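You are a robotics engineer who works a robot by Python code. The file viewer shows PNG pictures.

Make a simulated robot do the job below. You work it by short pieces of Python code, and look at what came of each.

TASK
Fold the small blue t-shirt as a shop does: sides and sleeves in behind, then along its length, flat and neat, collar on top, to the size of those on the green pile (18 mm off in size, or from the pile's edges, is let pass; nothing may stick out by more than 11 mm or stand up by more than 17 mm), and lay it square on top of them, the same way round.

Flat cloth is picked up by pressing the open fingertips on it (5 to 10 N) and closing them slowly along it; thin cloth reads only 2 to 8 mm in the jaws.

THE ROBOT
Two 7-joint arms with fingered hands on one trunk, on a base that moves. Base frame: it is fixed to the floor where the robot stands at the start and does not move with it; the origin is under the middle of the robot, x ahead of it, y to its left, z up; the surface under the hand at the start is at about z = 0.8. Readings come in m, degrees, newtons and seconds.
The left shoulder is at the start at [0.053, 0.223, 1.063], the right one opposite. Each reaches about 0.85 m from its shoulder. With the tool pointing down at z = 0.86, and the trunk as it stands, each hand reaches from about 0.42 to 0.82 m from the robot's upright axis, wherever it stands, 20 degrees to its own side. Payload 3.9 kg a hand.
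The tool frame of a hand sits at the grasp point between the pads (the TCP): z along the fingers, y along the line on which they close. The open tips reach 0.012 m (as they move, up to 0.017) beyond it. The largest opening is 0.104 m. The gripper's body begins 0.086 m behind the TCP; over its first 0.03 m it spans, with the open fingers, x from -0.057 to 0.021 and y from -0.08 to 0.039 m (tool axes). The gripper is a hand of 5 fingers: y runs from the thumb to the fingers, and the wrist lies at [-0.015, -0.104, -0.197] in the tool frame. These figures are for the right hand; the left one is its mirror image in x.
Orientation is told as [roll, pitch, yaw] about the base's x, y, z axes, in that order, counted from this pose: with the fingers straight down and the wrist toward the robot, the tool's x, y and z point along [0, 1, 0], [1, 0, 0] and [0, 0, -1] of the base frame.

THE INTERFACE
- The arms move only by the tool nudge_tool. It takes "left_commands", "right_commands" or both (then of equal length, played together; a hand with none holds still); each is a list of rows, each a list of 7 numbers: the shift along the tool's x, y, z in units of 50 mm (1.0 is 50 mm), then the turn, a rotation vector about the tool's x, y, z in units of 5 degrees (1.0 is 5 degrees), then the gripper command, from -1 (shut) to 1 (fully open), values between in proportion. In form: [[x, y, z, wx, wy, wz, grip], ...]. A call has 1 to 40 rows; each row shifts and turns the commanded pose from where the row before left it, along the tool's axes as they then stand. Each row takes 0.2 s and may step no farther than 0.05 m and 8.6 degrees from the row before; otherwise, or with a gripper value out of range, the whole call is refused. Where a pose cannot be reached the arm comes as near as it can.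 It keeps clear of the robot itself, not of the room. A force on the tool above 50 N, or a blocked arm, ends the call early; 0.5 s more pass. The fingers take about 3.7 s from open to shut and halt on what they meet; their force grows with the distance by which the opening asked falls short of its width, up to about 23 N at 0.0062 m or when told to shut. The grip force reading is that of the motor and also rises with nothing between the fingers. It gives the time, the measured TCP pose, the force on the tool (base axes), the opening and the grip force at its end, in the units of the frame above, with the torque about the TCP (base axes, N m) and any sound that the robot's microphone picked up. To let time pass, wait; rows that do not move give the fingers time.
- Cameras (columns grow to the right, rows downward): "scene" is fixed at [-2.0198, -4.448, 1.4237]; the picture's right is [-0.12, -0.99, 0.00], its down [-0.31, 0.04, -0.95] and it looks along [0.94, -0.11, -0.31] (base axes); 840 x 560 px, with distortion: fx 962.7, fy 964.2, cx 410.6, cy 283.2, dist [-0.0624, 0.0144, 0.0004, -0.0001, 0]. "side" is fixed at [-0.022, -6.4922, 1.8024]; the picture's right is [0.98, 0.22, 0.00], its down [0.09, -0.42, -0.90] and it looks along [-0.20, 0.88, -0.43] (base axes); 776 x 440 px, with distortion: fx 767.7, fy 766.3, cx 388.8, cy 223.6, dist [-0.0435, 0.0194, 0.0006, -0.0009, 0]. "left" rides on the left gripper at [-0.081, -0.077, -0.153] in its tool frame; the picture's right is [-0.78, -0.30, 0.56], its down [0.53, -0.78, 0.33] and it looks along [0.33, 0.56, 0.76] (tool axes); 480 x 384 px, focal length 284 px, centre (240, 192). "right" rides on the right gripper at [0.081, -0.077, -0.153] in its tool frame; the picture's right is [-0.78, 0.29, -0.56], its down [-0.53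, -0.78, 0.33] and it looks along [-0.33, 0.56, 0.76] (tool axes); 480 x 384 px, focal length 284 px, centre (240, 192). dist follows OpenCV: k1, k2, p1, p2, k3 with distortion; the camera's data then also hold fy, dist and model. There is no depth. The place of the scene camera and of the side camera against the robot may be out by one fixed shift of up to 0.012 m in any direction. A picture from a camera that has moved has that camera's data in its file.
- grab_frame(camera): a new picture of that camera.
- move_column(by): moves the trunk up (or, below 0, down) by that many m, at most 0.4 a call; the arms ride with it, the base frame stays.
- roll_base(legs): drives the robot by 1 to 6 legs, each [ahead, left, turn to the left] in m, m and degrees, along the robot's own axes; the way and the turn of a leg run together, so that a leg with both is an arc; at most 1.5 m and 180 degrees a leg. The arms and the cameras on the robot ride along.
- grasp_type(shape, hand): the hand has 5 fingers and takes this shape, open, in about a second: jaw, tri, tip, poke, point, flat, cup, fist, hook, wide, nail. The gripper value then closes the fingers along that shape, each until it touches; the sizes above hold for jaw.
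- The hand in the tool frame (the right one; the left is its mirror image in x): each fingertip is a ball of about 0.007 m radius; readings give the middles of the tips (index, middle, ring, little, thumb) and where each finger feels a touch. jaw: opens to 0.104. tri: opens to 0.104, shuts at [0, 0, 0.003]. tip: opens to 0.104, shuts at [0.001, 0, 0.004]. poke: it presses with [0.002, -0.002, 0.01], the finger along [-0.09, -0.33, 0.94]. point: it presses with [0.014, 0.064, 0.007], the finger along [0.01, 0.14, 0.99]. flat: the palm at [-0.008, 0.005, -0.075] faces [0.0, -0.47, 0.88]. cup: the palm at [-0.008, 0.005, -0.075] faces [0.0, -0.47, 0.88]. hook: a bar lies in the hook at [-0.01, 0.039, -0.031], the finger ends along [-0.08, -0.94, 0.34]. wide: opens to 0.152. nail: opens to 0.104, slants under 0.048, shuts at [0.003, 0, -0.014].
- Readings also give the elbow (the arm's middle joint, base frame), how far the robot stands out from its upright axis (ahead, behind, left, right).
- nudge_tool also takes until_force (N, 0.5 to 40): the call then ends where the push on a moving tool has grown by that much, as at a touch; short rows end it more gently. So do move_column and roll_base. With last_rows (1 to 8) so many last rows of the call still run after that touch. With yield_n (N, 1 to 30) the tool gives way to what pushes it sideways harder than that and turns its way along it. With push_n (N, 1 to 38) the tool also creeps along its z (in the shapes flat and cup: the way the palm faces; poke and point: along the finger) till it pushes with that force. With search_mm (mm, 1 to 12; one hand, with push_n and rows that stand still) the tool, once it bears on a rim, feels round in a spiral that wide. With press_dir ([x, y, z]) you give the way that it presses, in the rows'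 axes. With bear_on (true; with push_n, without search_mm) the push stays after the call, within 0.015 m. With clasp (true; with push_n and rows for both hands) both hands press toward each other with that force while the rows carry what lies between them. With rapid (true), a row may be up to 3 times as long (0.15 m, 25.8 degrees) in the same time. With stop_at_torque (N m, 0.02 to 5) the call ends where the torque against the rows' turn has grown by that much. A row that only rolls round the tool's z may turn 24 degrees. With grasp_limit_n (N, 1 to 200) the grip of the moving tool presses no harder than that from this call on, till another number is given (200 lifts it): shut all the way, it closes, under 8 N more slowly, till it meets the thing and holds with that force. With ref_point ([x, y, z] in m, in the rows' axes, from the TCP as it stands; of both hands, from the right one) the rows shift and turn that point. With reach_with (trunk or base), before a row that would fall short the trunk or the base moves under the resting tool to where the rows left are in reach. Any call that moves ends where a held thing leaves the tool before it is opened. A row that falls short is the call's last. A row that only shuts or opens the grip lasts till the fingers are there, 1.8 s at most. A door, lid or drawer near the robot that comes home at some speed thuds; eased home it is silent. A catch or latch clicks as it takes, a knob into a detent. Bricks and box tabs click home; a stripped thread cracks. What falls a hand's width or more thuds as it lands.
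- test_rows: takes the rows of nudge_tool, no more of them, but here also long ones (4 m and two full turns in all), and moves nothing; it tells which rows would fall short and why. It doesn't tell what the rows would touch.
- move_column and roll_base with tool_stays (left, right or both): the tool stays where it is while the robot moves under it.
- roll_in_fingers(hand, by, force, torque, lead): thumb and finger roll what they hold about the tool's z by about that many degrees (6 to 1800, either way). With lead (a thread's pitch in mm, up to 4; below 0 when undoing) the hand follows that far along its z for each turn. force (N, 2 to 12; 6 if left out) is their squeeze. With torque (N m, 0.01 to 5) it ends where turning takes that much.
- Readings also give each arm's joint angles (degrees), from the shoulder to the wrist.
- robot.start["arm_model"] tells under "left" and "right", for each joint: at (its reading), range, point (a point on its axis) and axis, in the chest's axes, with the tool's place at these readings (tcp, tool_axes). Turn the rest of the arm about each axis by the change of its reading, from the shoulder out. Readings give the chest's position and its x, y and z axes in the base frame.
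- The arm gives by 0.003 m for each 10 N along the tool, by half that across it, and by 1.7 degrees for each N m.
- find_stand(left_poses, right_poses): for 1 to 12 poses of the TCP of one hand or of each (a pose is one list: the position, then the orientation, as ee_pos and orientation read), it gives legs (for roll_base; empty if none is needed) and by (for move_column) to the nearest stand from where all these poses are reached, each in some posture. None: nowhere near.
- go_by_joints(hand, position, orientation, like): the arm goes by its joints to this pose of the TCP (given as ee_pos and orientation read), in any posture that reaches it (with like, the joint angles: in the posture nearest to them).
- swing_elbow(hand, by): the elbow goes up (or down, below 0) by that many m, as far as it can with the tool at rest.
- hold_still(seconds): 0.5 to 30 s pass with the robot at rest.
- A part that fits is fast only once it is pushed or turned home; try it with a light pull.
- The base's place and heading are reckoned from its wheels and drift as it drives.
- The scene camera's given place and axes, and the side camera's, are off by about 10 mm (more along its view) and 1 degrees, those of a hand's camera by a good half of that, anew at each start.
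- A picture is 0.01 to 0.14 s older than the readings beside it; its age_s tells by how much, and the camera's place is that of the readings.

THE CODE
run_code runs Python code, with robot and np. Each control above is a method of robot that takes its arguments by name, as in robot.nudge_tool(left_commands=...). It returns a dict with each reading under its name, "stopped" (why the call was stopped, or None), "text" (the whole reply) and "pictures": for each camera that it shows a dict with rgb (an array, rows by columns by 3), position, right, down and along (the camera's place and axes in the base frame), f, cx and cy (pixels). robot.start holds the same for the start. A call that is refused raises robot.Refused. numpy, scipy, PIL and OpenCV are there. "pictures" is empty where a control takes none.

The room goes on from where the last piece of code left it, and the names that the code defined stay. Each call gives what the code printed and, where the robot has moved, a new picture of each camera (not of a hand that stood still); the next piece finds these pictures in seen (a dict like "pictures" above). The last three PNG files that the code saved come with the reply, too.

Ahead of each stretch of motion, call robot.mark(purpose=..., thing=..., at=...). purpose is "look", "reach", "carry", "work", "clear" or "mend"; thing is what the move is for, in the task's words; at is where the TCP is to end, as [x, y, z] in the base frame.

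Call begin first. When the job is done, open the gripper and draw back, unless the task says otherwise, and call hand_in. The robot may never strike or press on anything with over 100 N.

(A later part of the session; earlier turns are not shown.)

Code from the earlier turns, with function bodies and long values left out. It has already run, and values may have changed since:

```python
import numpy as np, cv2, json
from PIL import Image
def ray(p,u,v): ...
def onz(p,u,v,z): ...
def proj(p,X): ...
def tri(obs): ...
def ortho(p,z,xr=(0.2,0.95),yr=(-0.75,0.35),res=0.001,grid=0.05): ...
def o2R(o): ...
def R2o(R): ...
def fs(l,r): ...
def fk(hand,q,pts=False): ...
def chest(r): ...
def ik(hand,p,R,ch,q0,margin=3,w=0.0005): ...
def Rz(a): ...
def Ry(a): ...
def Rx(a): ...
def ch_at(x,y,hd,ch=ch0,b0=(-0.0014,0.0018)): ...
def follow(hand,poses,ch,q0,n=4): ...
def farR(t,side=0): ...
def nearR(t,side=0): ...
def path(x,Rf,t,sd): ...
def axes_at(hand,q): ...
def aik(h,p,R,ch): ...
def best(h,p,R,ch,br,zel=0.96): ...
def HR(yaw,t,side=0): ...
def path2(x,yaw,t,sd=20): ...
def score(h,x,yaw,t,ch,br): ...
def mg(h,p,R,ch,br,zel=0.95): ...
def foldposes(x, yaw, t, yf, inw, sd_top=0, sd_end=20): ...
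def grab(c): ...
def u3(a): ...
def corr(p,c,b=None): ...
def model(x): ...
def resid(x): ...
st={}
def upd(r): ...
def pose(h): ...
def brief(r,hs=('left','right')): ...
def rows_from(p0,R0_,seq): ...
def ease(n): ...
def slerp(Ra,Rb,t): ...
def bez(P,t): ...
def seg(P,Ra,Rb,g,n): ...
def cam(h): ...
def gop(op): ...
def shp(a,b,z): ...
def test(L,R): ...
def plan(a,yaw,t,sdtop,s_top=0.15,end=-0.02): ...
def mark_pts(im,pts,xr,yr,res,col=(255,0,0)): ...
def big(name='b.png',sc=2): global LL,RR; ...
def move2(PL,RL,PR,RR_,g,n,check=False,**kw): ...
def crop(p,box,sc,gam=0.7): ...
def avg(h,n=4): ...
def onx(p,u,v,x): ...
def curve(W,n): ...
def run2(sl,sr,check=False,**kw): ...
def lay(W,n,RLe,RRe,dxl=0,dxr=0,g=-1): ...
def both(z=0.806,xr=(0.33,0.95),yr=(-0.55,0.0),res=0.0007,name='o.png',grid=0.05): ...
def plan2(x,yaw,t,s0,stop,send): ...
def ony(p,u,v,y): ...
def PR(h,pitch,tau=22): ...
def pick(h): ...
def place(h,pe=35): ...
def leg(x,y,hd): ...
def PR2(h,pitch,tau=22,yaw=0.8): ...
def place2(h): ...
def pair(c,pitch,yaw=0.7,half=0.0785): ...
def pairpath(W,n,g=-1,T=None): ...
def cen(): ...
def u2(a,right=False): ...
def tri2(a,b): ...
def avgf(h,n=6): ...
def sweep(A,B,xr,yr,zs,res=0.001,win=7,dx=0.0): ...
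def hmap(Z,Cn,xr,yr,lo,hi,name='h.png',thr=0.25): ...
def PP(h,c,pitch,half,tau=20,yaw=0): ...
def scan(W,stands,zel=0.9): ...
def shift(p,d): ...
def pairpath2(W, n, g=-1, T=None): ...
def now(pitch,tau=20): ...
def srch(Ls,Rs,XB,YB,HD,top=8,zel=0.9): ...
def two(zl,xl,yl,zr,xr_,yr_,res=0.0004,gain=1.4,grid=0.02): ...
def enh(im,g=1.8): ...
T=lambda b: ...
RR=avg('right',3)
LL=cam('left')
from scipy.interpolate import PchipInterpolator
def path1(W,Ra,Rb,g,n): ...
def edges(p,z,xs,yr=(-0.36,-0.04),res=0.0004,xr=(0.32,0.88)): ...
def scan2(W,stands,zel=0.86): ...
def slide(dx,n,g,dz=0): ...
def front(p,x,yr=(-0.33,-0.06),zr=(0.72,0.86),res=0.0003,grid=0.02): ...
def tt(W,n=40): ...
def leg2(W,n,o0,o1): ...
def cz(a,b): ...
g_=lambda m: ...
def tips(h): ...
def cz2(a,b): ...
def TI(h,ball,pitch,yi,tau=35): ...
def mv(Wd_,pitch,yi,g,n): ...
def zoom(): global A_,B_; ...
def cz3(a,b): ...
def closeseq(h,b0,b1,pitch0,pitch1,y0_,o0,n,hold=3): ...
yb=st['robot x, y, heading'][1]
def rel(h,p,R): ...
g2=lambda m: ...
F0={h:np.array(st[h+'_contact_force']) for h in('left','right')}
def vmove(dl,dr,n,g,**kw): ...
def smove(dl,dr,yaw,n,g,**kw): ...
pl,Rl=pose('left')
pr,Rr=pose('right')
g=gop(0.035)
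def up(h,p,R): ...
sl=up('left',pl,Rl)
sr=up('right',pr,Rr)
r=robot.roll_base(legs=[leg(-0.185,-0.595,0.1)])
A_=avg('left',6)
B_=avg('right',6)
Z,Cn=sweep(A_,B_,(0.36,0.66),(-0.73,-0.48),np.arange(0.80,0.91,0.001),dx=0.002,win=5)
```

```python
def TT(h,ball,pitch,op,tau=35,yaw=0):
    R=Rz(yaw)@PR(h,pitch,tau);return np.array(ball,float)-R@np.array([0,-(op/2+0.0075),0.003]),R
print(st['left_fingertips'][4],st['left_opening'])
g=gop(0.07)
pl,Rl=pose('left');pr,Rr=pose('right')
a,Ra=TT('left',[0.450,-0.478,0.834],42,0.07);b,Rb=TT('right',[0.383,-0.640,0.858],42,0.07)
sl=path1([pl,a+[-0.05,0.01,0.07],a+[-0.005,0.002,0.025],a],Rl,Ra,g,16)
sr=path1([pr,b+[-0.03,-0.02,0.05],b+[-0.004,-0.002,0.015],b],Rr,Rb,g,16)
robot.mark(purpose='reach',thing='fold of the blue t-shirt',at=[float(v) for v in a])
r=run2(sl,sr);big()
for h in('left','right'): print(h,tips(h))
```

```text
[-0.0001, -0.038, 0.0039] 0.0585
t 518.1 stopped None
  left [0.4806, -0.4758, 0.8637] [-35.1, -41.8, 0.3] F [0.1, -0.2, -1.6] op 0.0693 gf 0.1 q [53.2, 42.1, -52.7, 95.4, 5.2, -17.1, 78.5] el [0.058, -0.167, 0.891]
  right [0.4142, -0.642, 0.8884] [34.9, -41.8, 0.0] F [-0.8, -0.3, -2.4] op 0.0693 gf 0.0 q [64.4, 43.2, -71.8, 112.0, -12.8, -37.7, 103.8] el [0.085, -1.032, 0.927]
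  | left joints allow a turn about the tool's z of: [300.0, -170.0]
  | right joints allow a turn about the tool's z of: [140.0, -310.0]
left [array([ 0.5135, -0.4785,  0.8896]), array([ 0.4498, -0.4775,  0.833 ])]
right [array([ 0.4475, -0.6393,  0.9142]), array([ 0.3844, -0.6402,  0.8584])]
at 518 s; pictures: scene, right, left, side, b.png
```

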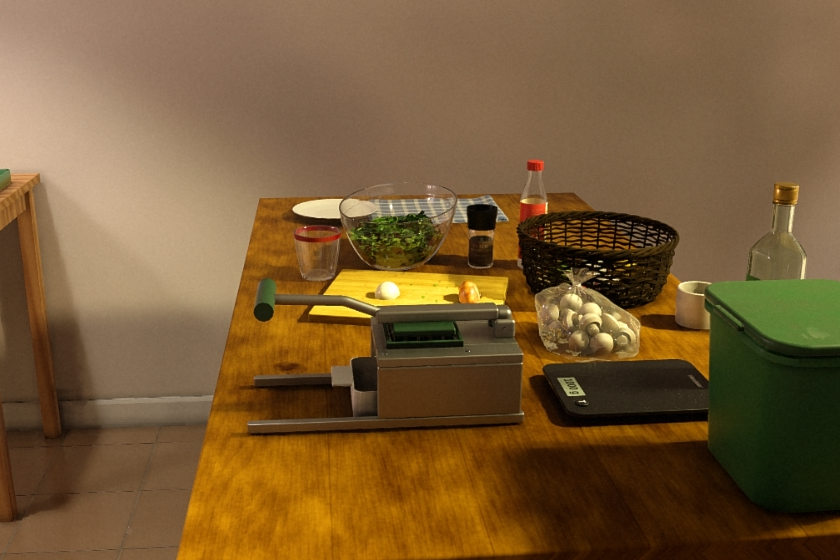

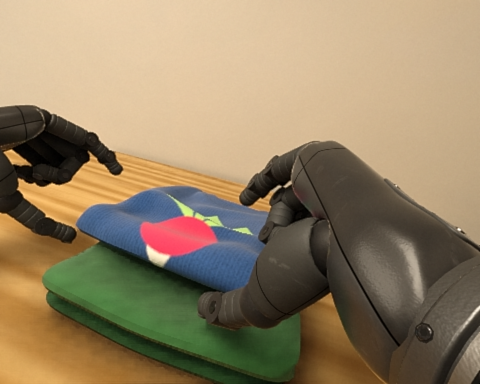

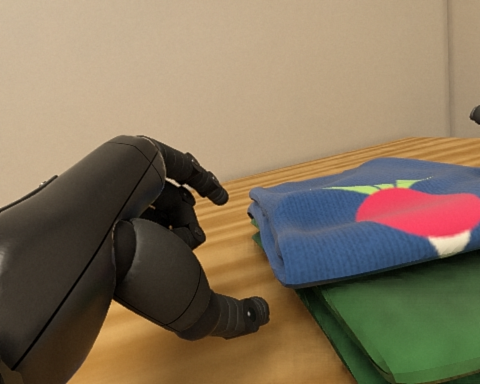

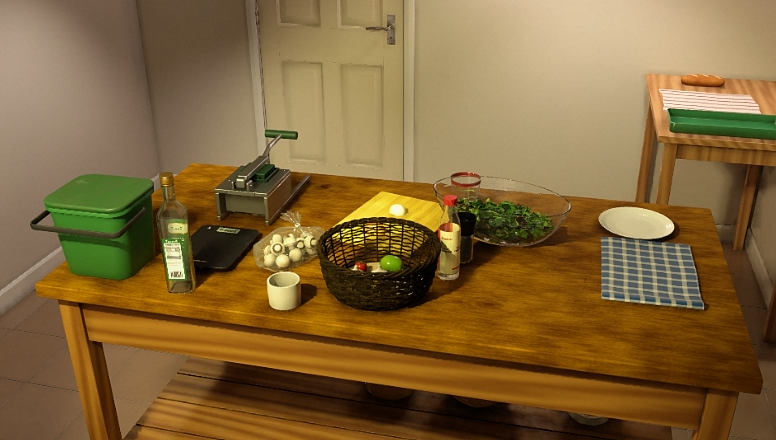

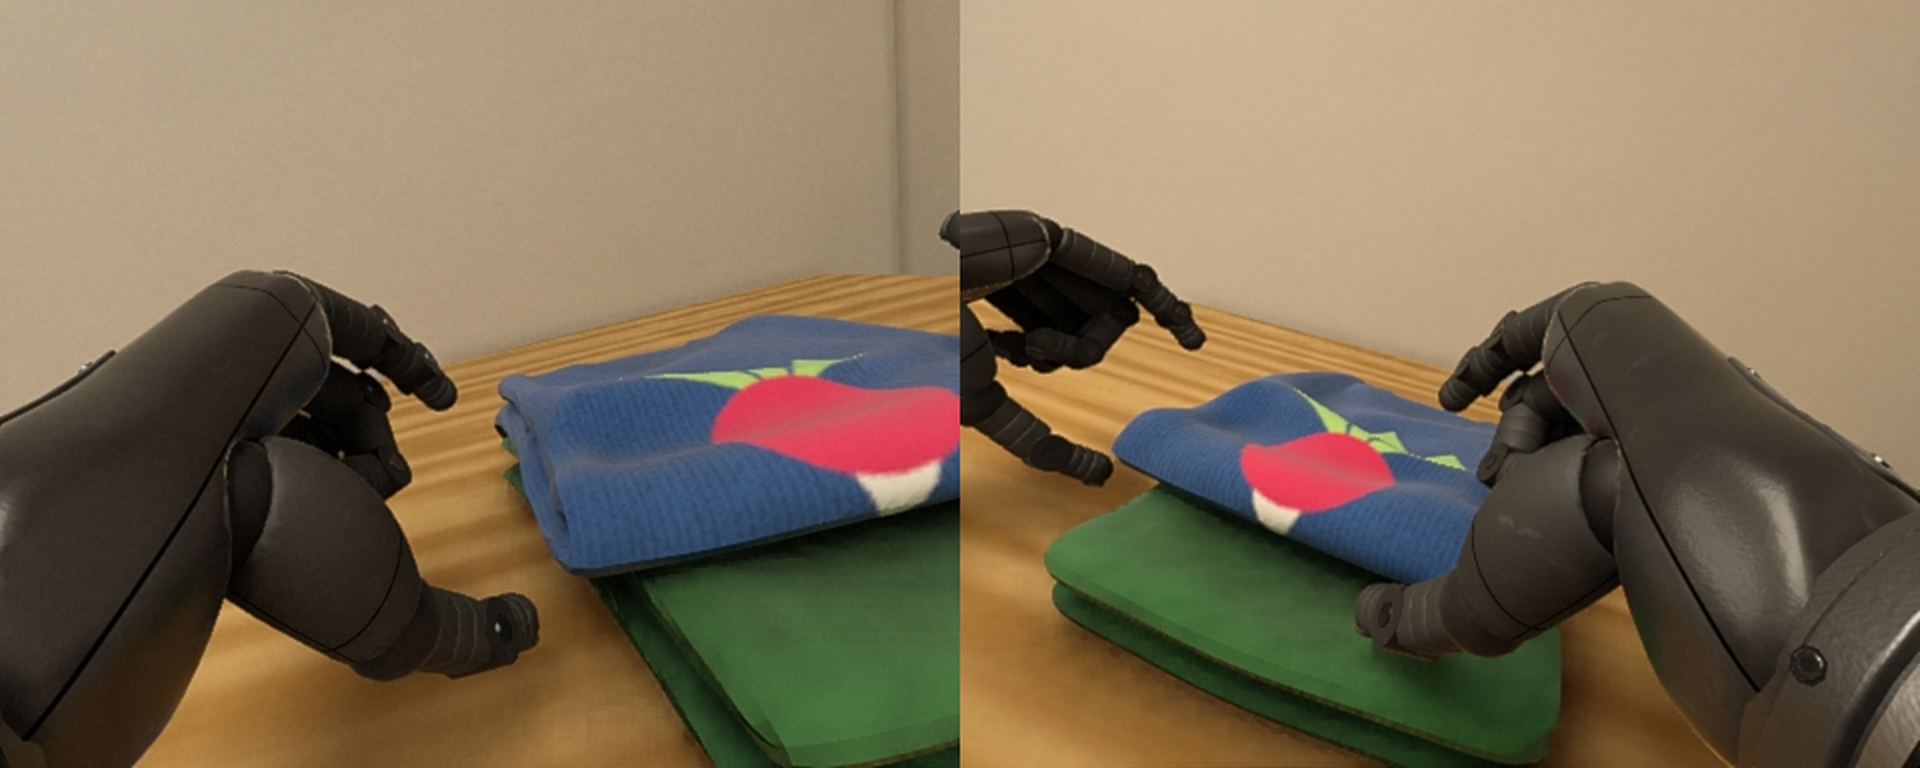

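```python
print('corner',tri2((572,571),(1115,452)),'thumb',tri2((519,616),(1098,468)),'white',tri2((902,514),(1278,533)),tri2((857,477),(1252,489)),tri2((942,459),(1303,512)))
print('pile corner',tri2((800,760),(1048,565)))
for z in (0.835,0.84,0.845):
    print(z,[onz(LL,*u2(u),z).round(3) for u in [(637,577),(700,665),(770,748)]],[onz(RR,*u2(u,True),z).round(3) for u in [(1158,485),(1100,517),(1055,540)]])
for z in (0.81,0.82):
    print(z,[onz(LL,*u2(u),z).round(3) for u in [(590,580),(640,660),(700,755)]])
A_=avg('left',4);B_=avg('right',4)
Image.fromarray(np.vstack([g_(A_['rgb'][220:340,230:470]),g_(B_['rgb'][190:310,30:270])])).resize((1440,1440),Image.BICUBIC).save('c.png')
```

```text
corner (array([ 0.4395, -0.4955,  0.8537]), np.float64(0.0013)) thumb (array([ 0.4477, -0.4807,  0.8393]), np.float64(0.0009)) white (array([ 0.4252, -0.582 ,  0.8495]), np.float64(0.0011)) (array([ 0.4251, -0.5688,  0.8642]), np.float64(0.0012)) (array([ 0.4226, -0.5918,  0.863 ]), np.float64(0.0009))
pile corner (array([ 0.3868, -0.5172,  0.836 ]), np.float64(0.0002))
0.835 [array([ 0.452, -0.518,  0.835]), array([ 0.415, -0.515,  0.835]), array([ 0.391, -0.514,  0.835])] [array([ 0.458, -0.505,  0.835]), array([ 0.422, -0.506,  0.835]), array([ 0.401, -0.506,  0.835])]
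0.84 [array([ 0.445, -0.515,  0.84 ]), array([ 0.41 , -0.512,  0.84 ]), array([ 0.387, -0.512,  0.84 ])] [array([ 0.45 , -0.511,  0.84 ]), array([ 0.415, -0.512,  0.84 ]), array([ 0.395, -0.512,  0.84 ])]
0.845 [array([ 0.439, -0.513,  0.845]), array([ 0.405, -0.51 ,  0.845]), array([ 0.384, -0.509,  0.845])] [array([ 0.441, -0.517,  0.845]), array([ 0.408, -0.518,  0.845]), array([ 0.389, -0.518,  0.845])]
0.81 [array([ 0.493, -0.516,  0.81 ]), array([ 0.449, -0.514,  0.81 ]), array([ 0.415, -0.512,  0.81 ])]
0.82 [array([ 0.479, -0.512,  0.82 ]), array([ 0.438, -0.51 ,  0.82 ]), array([ 0.407, -0.508,  0.82 ])]
at 518 s; pictures: c.png
```

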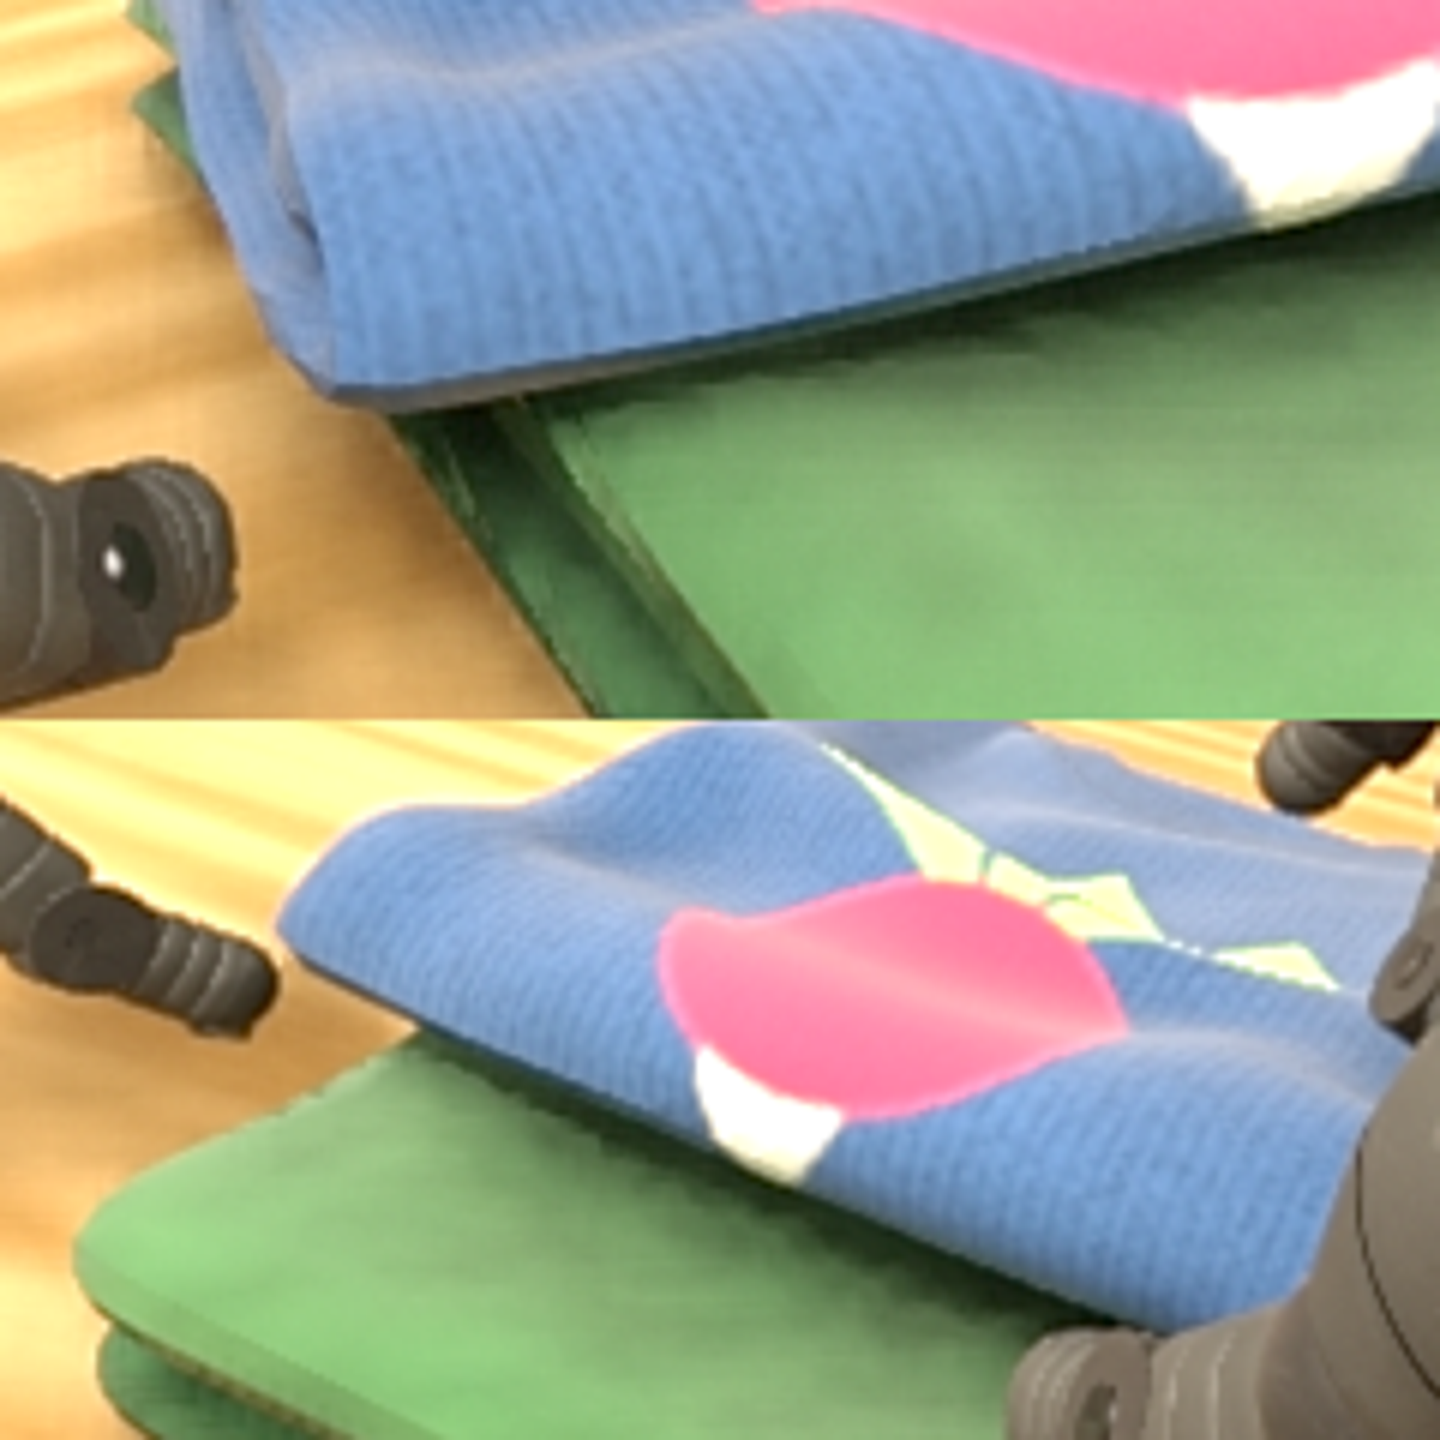

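```python
def thumbpath(h,W,n,tau=35):
    # W rows: x,y,z,pitch,opening
    W=np.array(W,float);d=np.r_[0,np.cumsum(np.linalg.norm(np.diff(W[:,:3],axis=0),axis=1)+0.0004*abs(np.diff(W[:,3]))+1e-4)]
    C=PchipInterpolator(d/d[-1],W)(ease(n))
    return [(*TT(h,c[:3],c[3],c[4],tau),gop(c[4])) for c in C]
t0=tips('left')[1]
sl=thumbpath('left',[[*t0,42,0.07],[0.453,-0.488,0.830,42,0.07],[0.456,-0.498,0.831,42,0.07],[0.457,-0.502,0.842,42,0.07],[0.458,-0.510,0.851,43,0.07],[0.461,-0.517,0.864,46,0.07],[0.464,-0.521,0.882,50,0.07]],18)
print(test(sl,None))
robot.mark(purpose='reach',thing='fold of the blue t-shirt',at=[float(v) for v in sl[-1][0]])
r=robot.nudge_tool(left_commands=rows_from(*pose('left'),sl));brief(r);big()
for h in('left','right'): print(h,tips(h))
```

```text
every row is in reach
t 522.0 stopped None
  left [0.4891, -0.5198, 0.9157] [-35.1, -50.0, -0.1] F [-0.4, -0.1, -2.0] op 0.0697 gf 0.0 q [53.3, 34.6, -47.9, 96.4, -1.5, -19.4, 75.5] el [0.077, -0.201, 0.875]
  right [0.4142, -0.6422, 0.8883] [34.9, -41.7, 0.0] F [-0.9, -0.1, -2.5] op 0.0693 gf 0.1 q [64.4, 43.3, -71.8, 112.1, -12.8, -37.7, 103.8] el [0.085, -1.032, 0.927]
  | left joints allow a turn about the tool's z of: [300.0, -170.0]
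left [array([ 0.5179, -0.5228,  0.9461]), array([ 0.463 , -0.5213,  0.8809])]
right [array([ 0.4476, -0.6395,  0.914 ]), array([ 0.3844, -0.6404,  0.8583])]
at 522 s; pictures: scene, left, side, b.png
```

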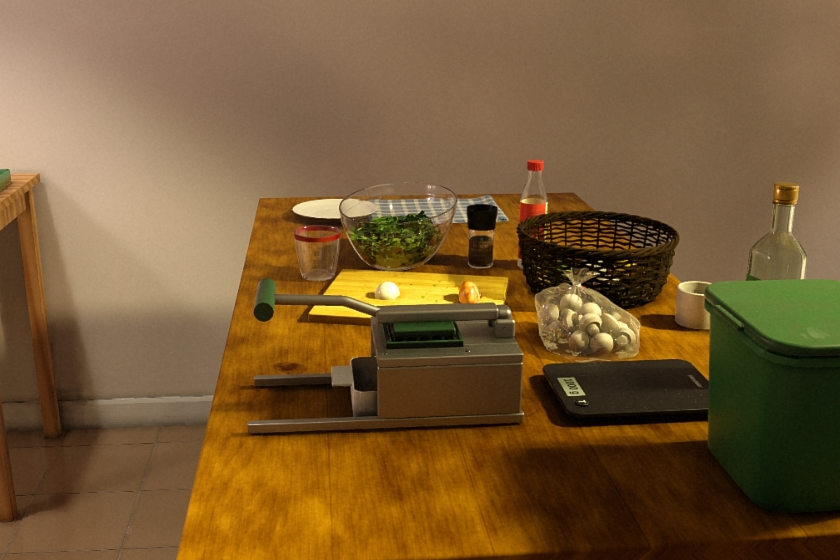

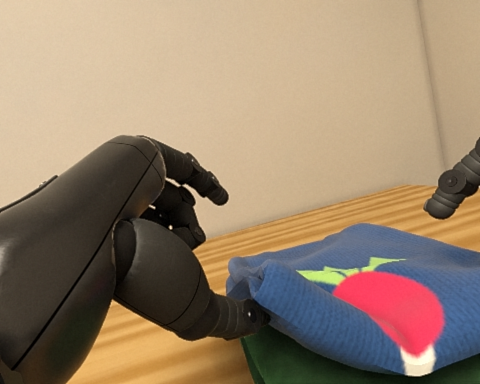

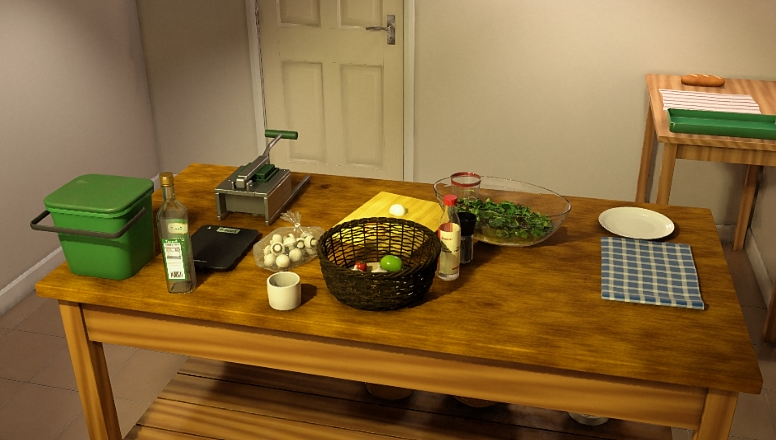

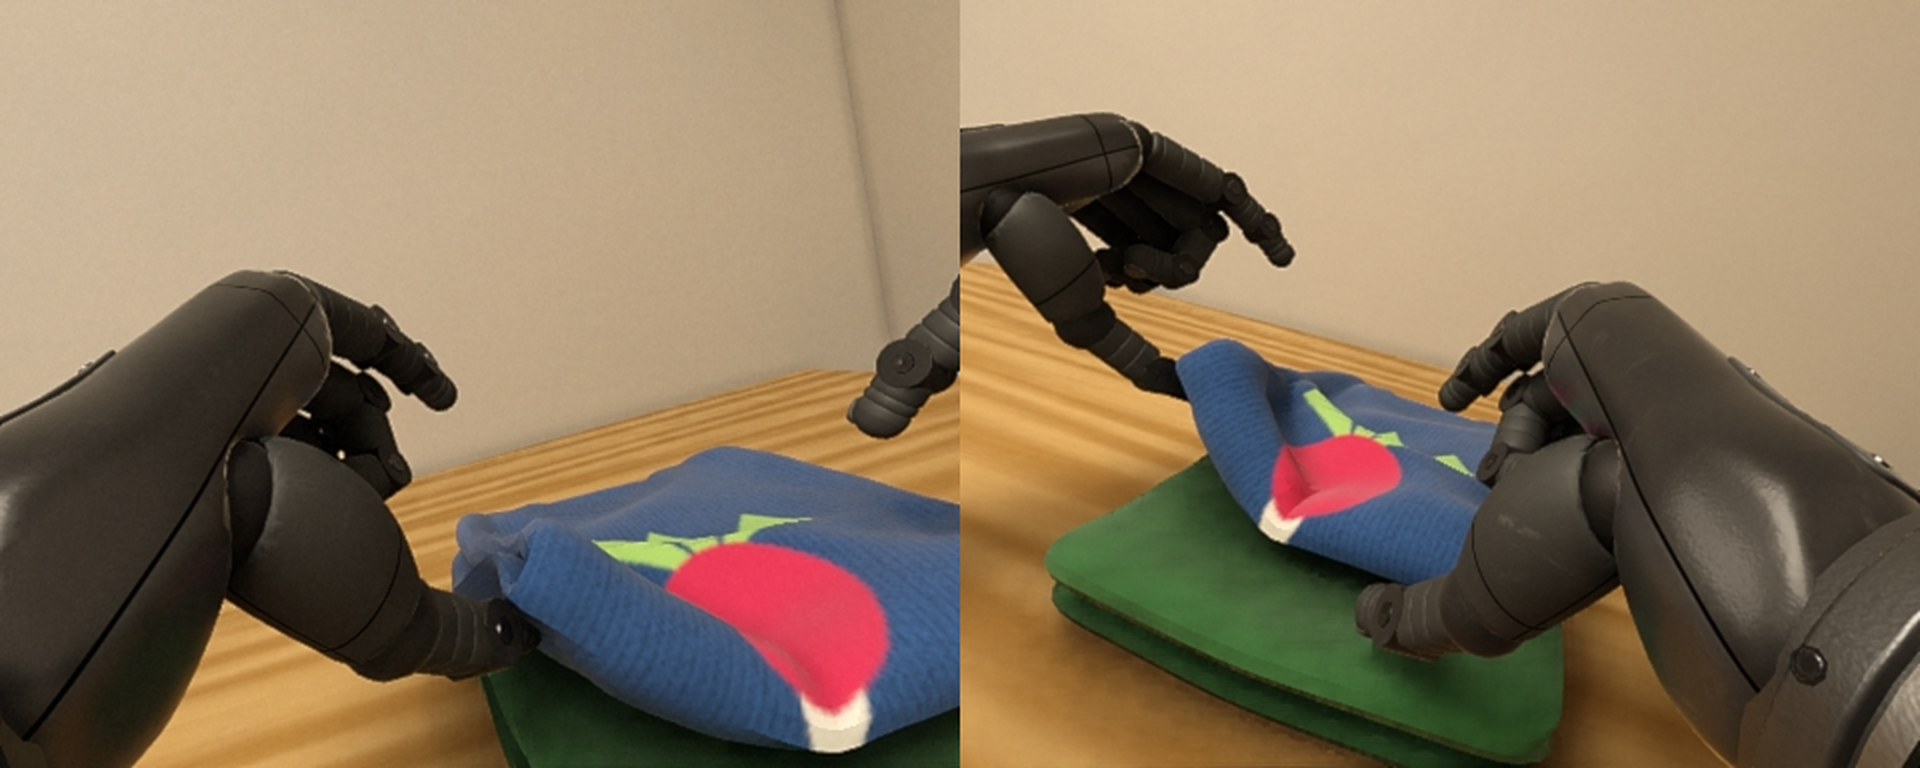

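```python
print(tri2((512,595),(1178,372)),tri2((530,531),(1208,340)))
t0=tips('left')[1];n=15;sl=[]
for k in range(1,n+1):
    t=k/n;u=min(1,k/8);u=0.5-0.5*np.cos(np.pi*u);op=0.07*(1-t)
    sl.append((*TT('left',t0+np.array([0.001,-0.001,0.002])*t,50+6*u,op,35-8*u,-18*u),gop(op) if k<n else -1))
sl+=[sl[-1]]*3
print(test(sl,None))
robot.mark(purpose='work',thing='fold of the blue t-shirt',at=[float(v) for v in sl[-1][0]])
r=robot.nudge_tool(left_commands=rows_from(*pose('left'),sl));brief(r);big()
for h in('left','right'): print(h,tips(h))
```

```text
(array([ 0.4424, -0.5214,  0.8991]), np.float64(0.0018)) (array([ 0.4462, -0.5303,  0.9131]), np.float64(0.0004))
every row is in reach
t 526.1 stopped None
  left [0.4669, -0.5212, 0.8907] [-26.3, -56.1, -18.5] F [0.2, -0.4, -1.8] op 0.0049 gf 23.4 q [52.4, 38.6, -51.2, 92.4, -1.6, -0.3, 71.6] el [0.065, -0.183, 0.88]
  right [0.4142, -0.6421, 0.8883] [34.9, -41.7, 0.0] F [-1.0, -0.2, -2.3] op 0.0693 gf 0.1 q [64.4, 43.3, -71.8, 112.0, -12.8, -37.7, 103.8] el [0.085, -1.032, 0.927]
  | left joints allow a turn about the tool's z of: [280.0, -190.0]
left [array([ 0.4723, -0.5258,  0.8962]), array([ 0.4649, -0.5209,  0.8851])]
right [array([ 0.4476, -0.6394,  0.914 ]), array([ 0.3844, -0.6403,  0.8583])]
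at 527 s; pictures: scene, left, side, b.png
```

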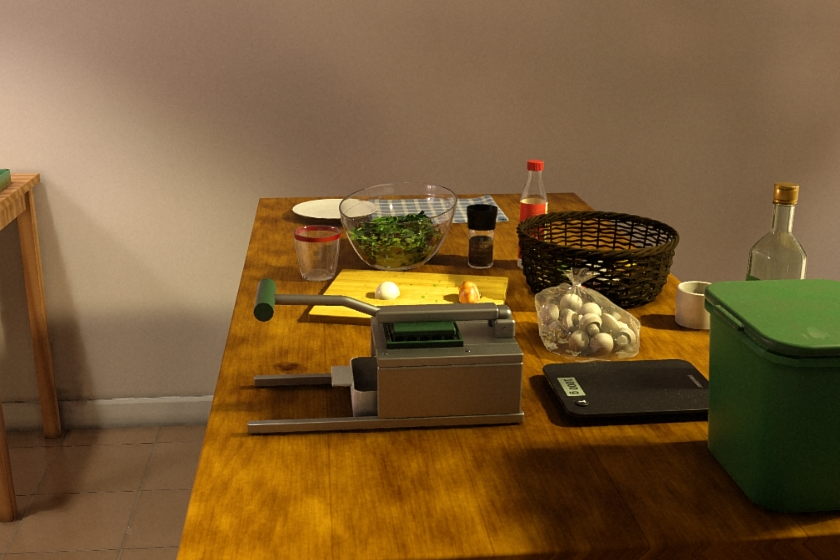

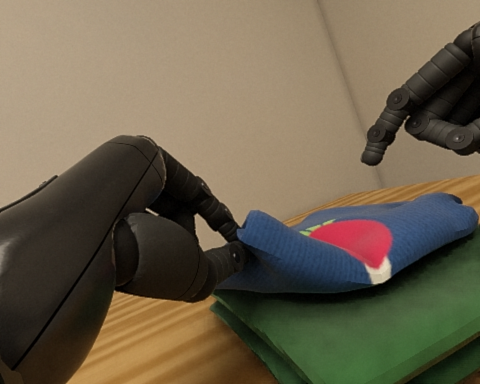

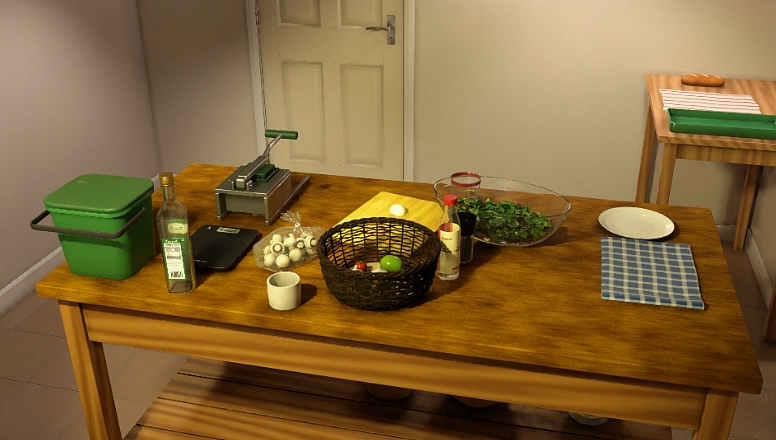

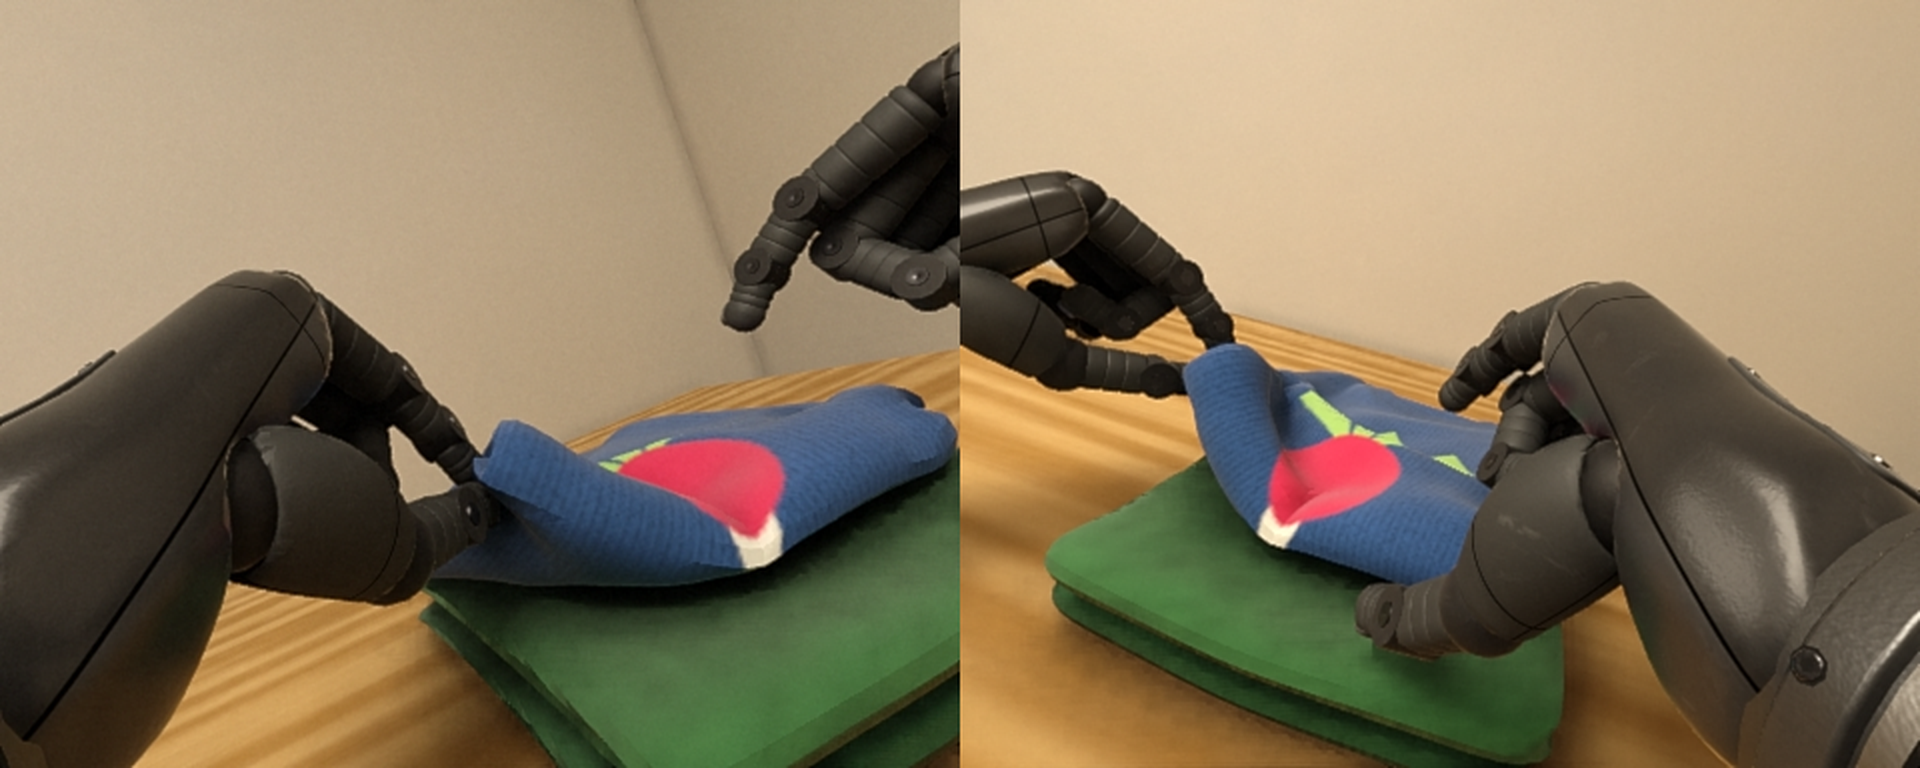

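```python
p,R=pose('left');sl=[(p+np.array([-0.014,0.010,0.012])*t,R,-1) for t in ease(6)]
robot.mark(purpose='work',thing='fold of the blue t-shirt',at=[float(v) for v in sl[-1][0]])
r=robot.nudge_tool(left_commands=rows_from(p,R,sl));brief(r);big()
for h in('left','right'): print(h,tips(h))
```

```text
t 528.1 stopped None
  left [0.453, -0.5115, 0.9028] [-26.4, -56.1, -18.4] F [0.7, -0.7, -1.9] op 0.0049 gf 23.1 q [51.9, 41.9, -50.8, 96.8, -0.5, -2.0, 72.3] el [0.055, -0.168, 0.887]
  right [0.4142, -0.642, 0.8883] [34.9, -41.7, 0.0] F [-0.9, -0.2, -2.5] op 0.0693 gf 0.1 q [64.4, 43.3, -71.8, 112.0, -12.8, -37.7, 103.8] el [0.085, -1.032, 0.927]
  | left joints allow a turn about the tool's z of: [280.0, -180.0]
left [array([ 0.4584, -0.5161,  0.9083]), array([ 0.451 , -0.5112,  0.8972])]
right [array([ 0.4476, -0.6393,  0.914 ]), array([ 0.3844, -0.6402,  0.8583])]
at 529 s; pictures: scene, left, side, b.png
```

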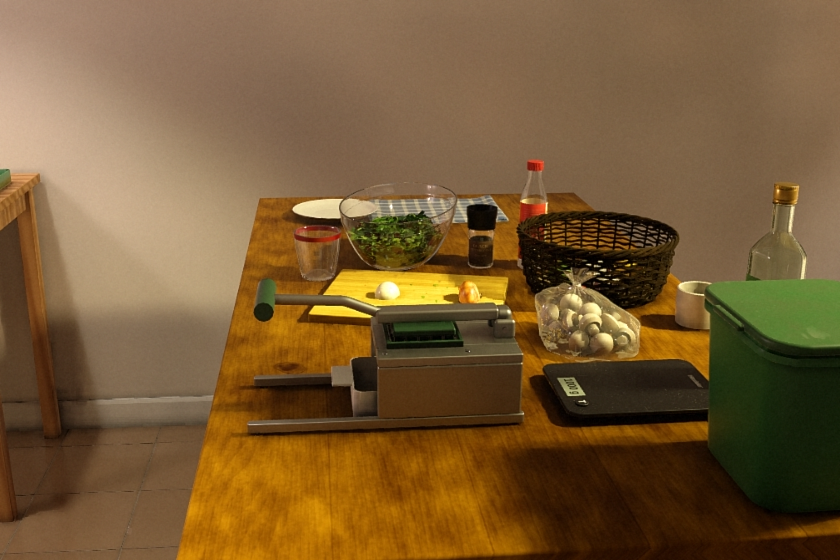

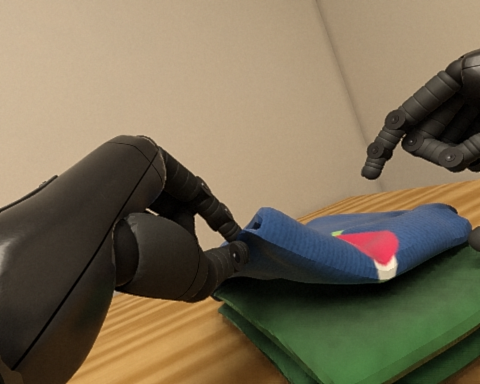

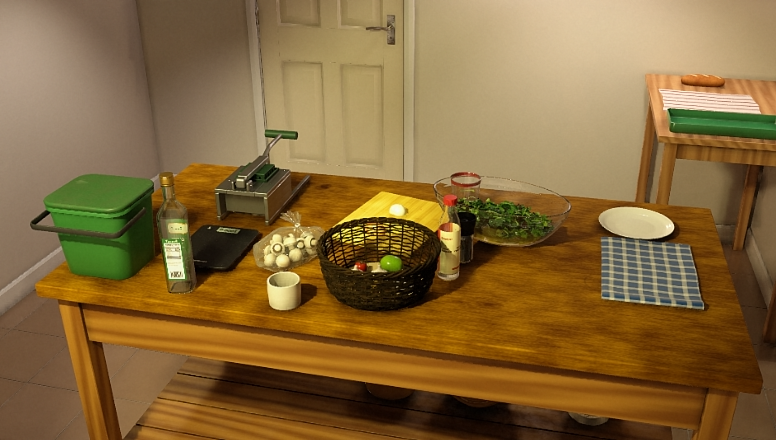

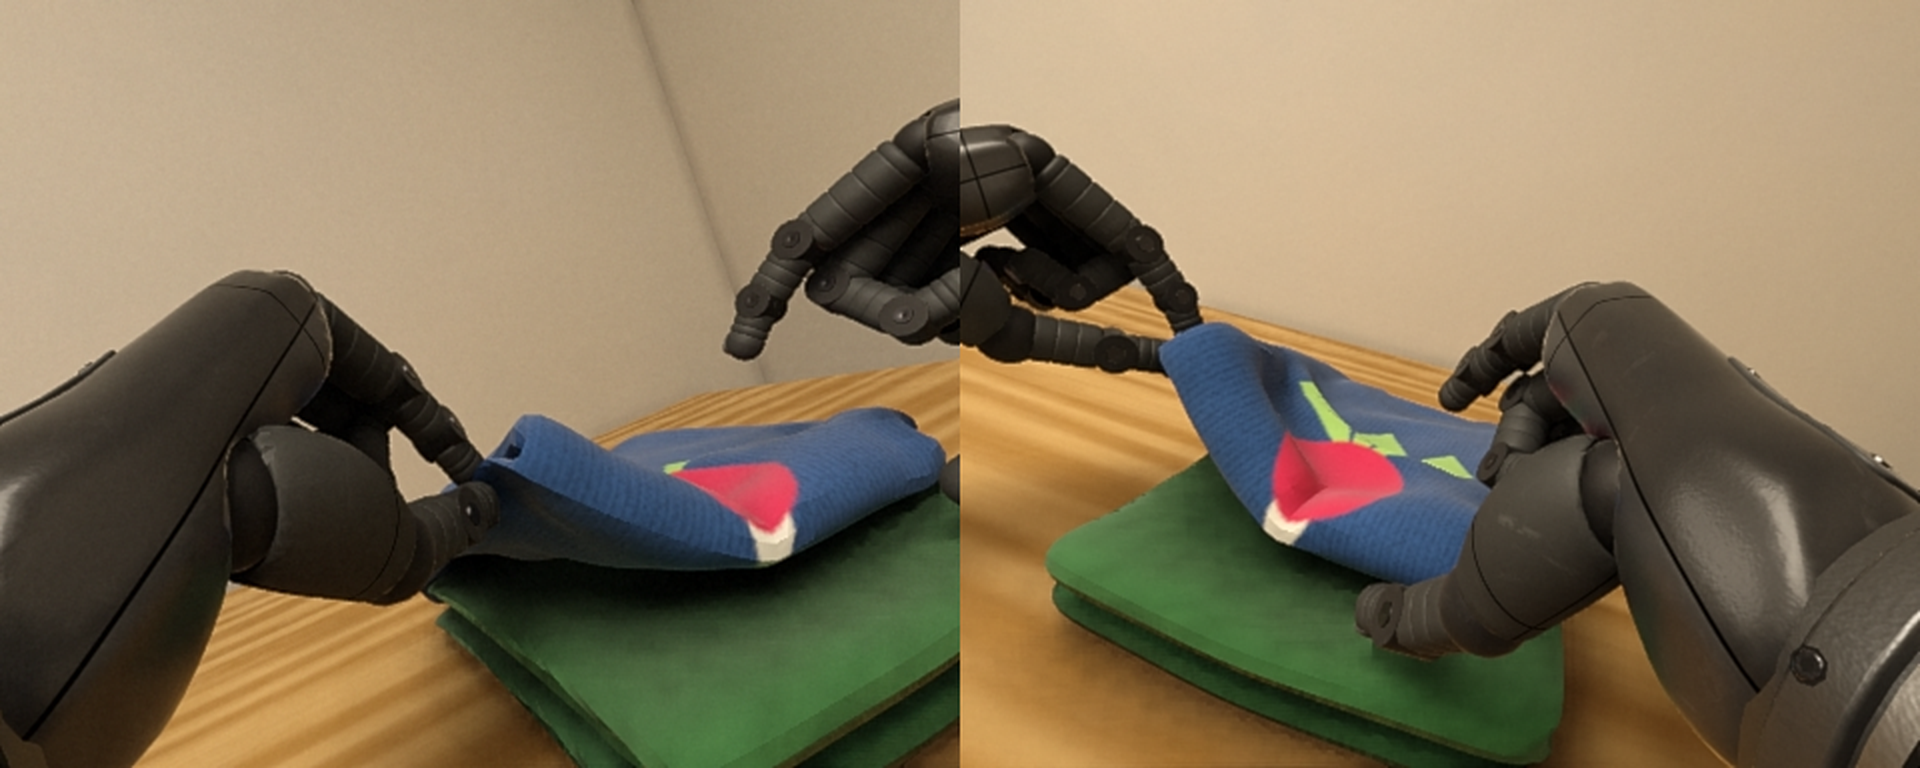

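```python
print('white',tri2((772,562),(1288,545)),tri2((749,521),(1272,499)),tri2((789,510),(1308,520)),'corner',tri2((492,460),(1162,352)),tri2((524,416),(1205,323)))
for z in (0.85,0.86): print(z,[onz(LL,*u2(u),z).round(3) for u in [(850,520),(920,490),(940,465)]])
t0=tips('right')[1]
W=[[*t0,42,0.07],[0.392,-0.60,0.857,42,0.07],[0.412,-0.560,0.855,42,0.07],[0.440,-0.555,0.853,42,0.07],[0.446,-0.575,0.858,43,0.07],[0.444,-0.61,0.866,45,0.07],[0.442,-0.645,0.872,47,0.07],[0.442,-0.660,0.880,50,0.07]]
sr=thumbpath('right',W,28);print(test(None,sr))
```

```text
white (array([ 0.4194, -0.5896,  0.8507]), np.float64(0.0)) (array([ 0.4152, -0.5823,  0.8686]), np.float64(0.0007)) (array([ 0.4143, -0.5976,  0.8657]), np.float64(0.0005)) corner (array([ 0.4338, -0.5187,  0.9091]), np.float64(0.0025)) (array([ 0.4373, -0.5337,  0.9207]), np.float64(0.0008))
0.85 [array([ 0.418, -0.625,  0.85 ]), array([ 0.412, -0.653,  0.85 ]), array([ 0.418, -0.676,  0.85 ])]
0.86 [array([ 0.402, -0.606,  0.86 ]), array([ 0.396, -0.63 ,  0.86 ]), array([ 0.402, -0.651,  0.86 ])]
every row is in reach
at 529 s; pictures: scene, side
```

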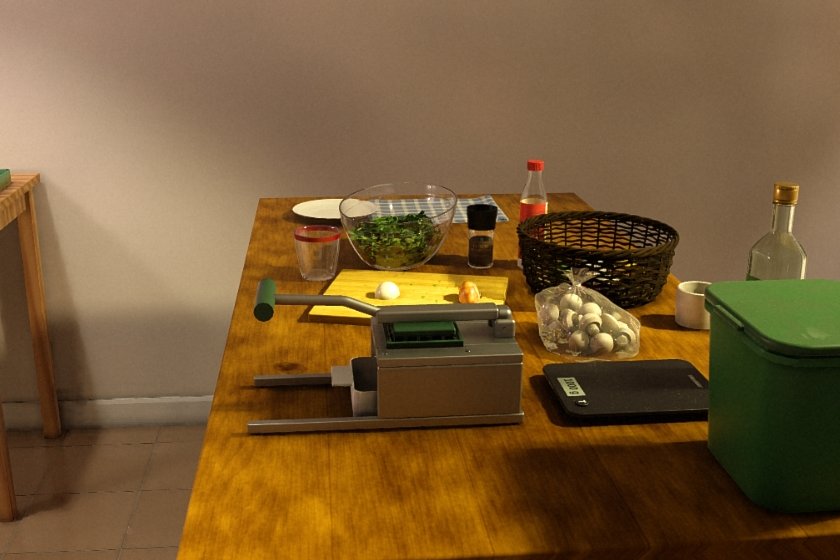

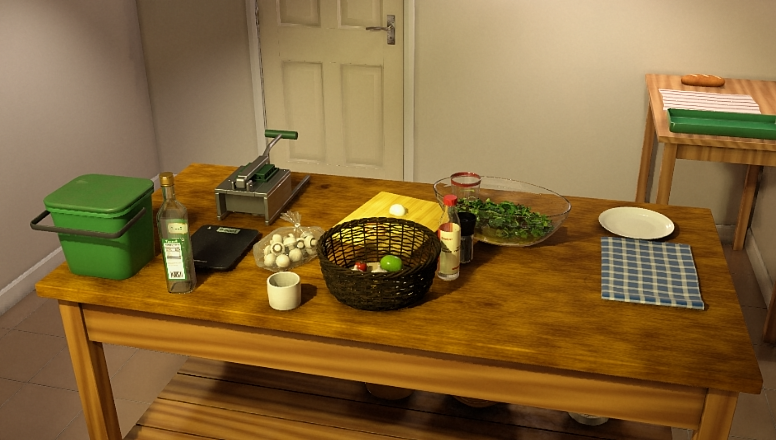

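```python
W=[[*t0,42,0.07],[0.390,-0.595,0.855,45,0.07],[0.410,-0.556,0.853,48,0.07],[0.440,-0.552,0.852,48,0.07],[0.444,-0.570,0.865,48,0.07],[0.442,-0.61,0.876,49,0.07],[0.440,-0.640,0.880,51,0.07],[0.439,-0.657,0.884,53,0.07]]
sr=thumbpath('right',W,30);t=test(None,sr);print(t)
if 'fall short' not in t:
    robot.mark(purpose='reach',thing='fold of the blue t-shirt',at=[float(v) for v in sr[-1][0]])
    r=robot.nudge_tool(right_commands=rows_from(*pose('right'),sr));brief(r);big()
    for h in('left','right'): print(h,tips(h))
```

```text
every row is in reach
t 535.5 stopped None
  left [0.4522, -0.5112, 0.9024] [-26.3, -56.1, -18.5] F [0.5, -0.7, -1.8] op 0.0049 gf 23.4 q [51.7, 42.0, -50.7, 97.0, -0.6, -2.0, 72.3] el [0.054, -0.167, 0.887]
  right [0.4626, -0.6581, 0.9195] [35.2, -53.2, -0.1] F [-1.3, 1.0, -2.1] op 0.0707 gf 0.1 q [60.7, 40.1, -63.7, 102.4, -28.6, -26.8, 108.7] el [0.085, -1.019, 0.909]
  | right joints allow a turn about the tool's z of: [160.0, -300.0]
left [array([ 0.4576, -0.5158,  0.9079]), array([ 0.4502, -0.5109,  0.8968])]
right [array([ 0.4902, -0.6554,  0.9513]), array([ 0.4394, -0.6563,  0.8842])]
at 536 s; pictures: scene, right, side, b.png
```

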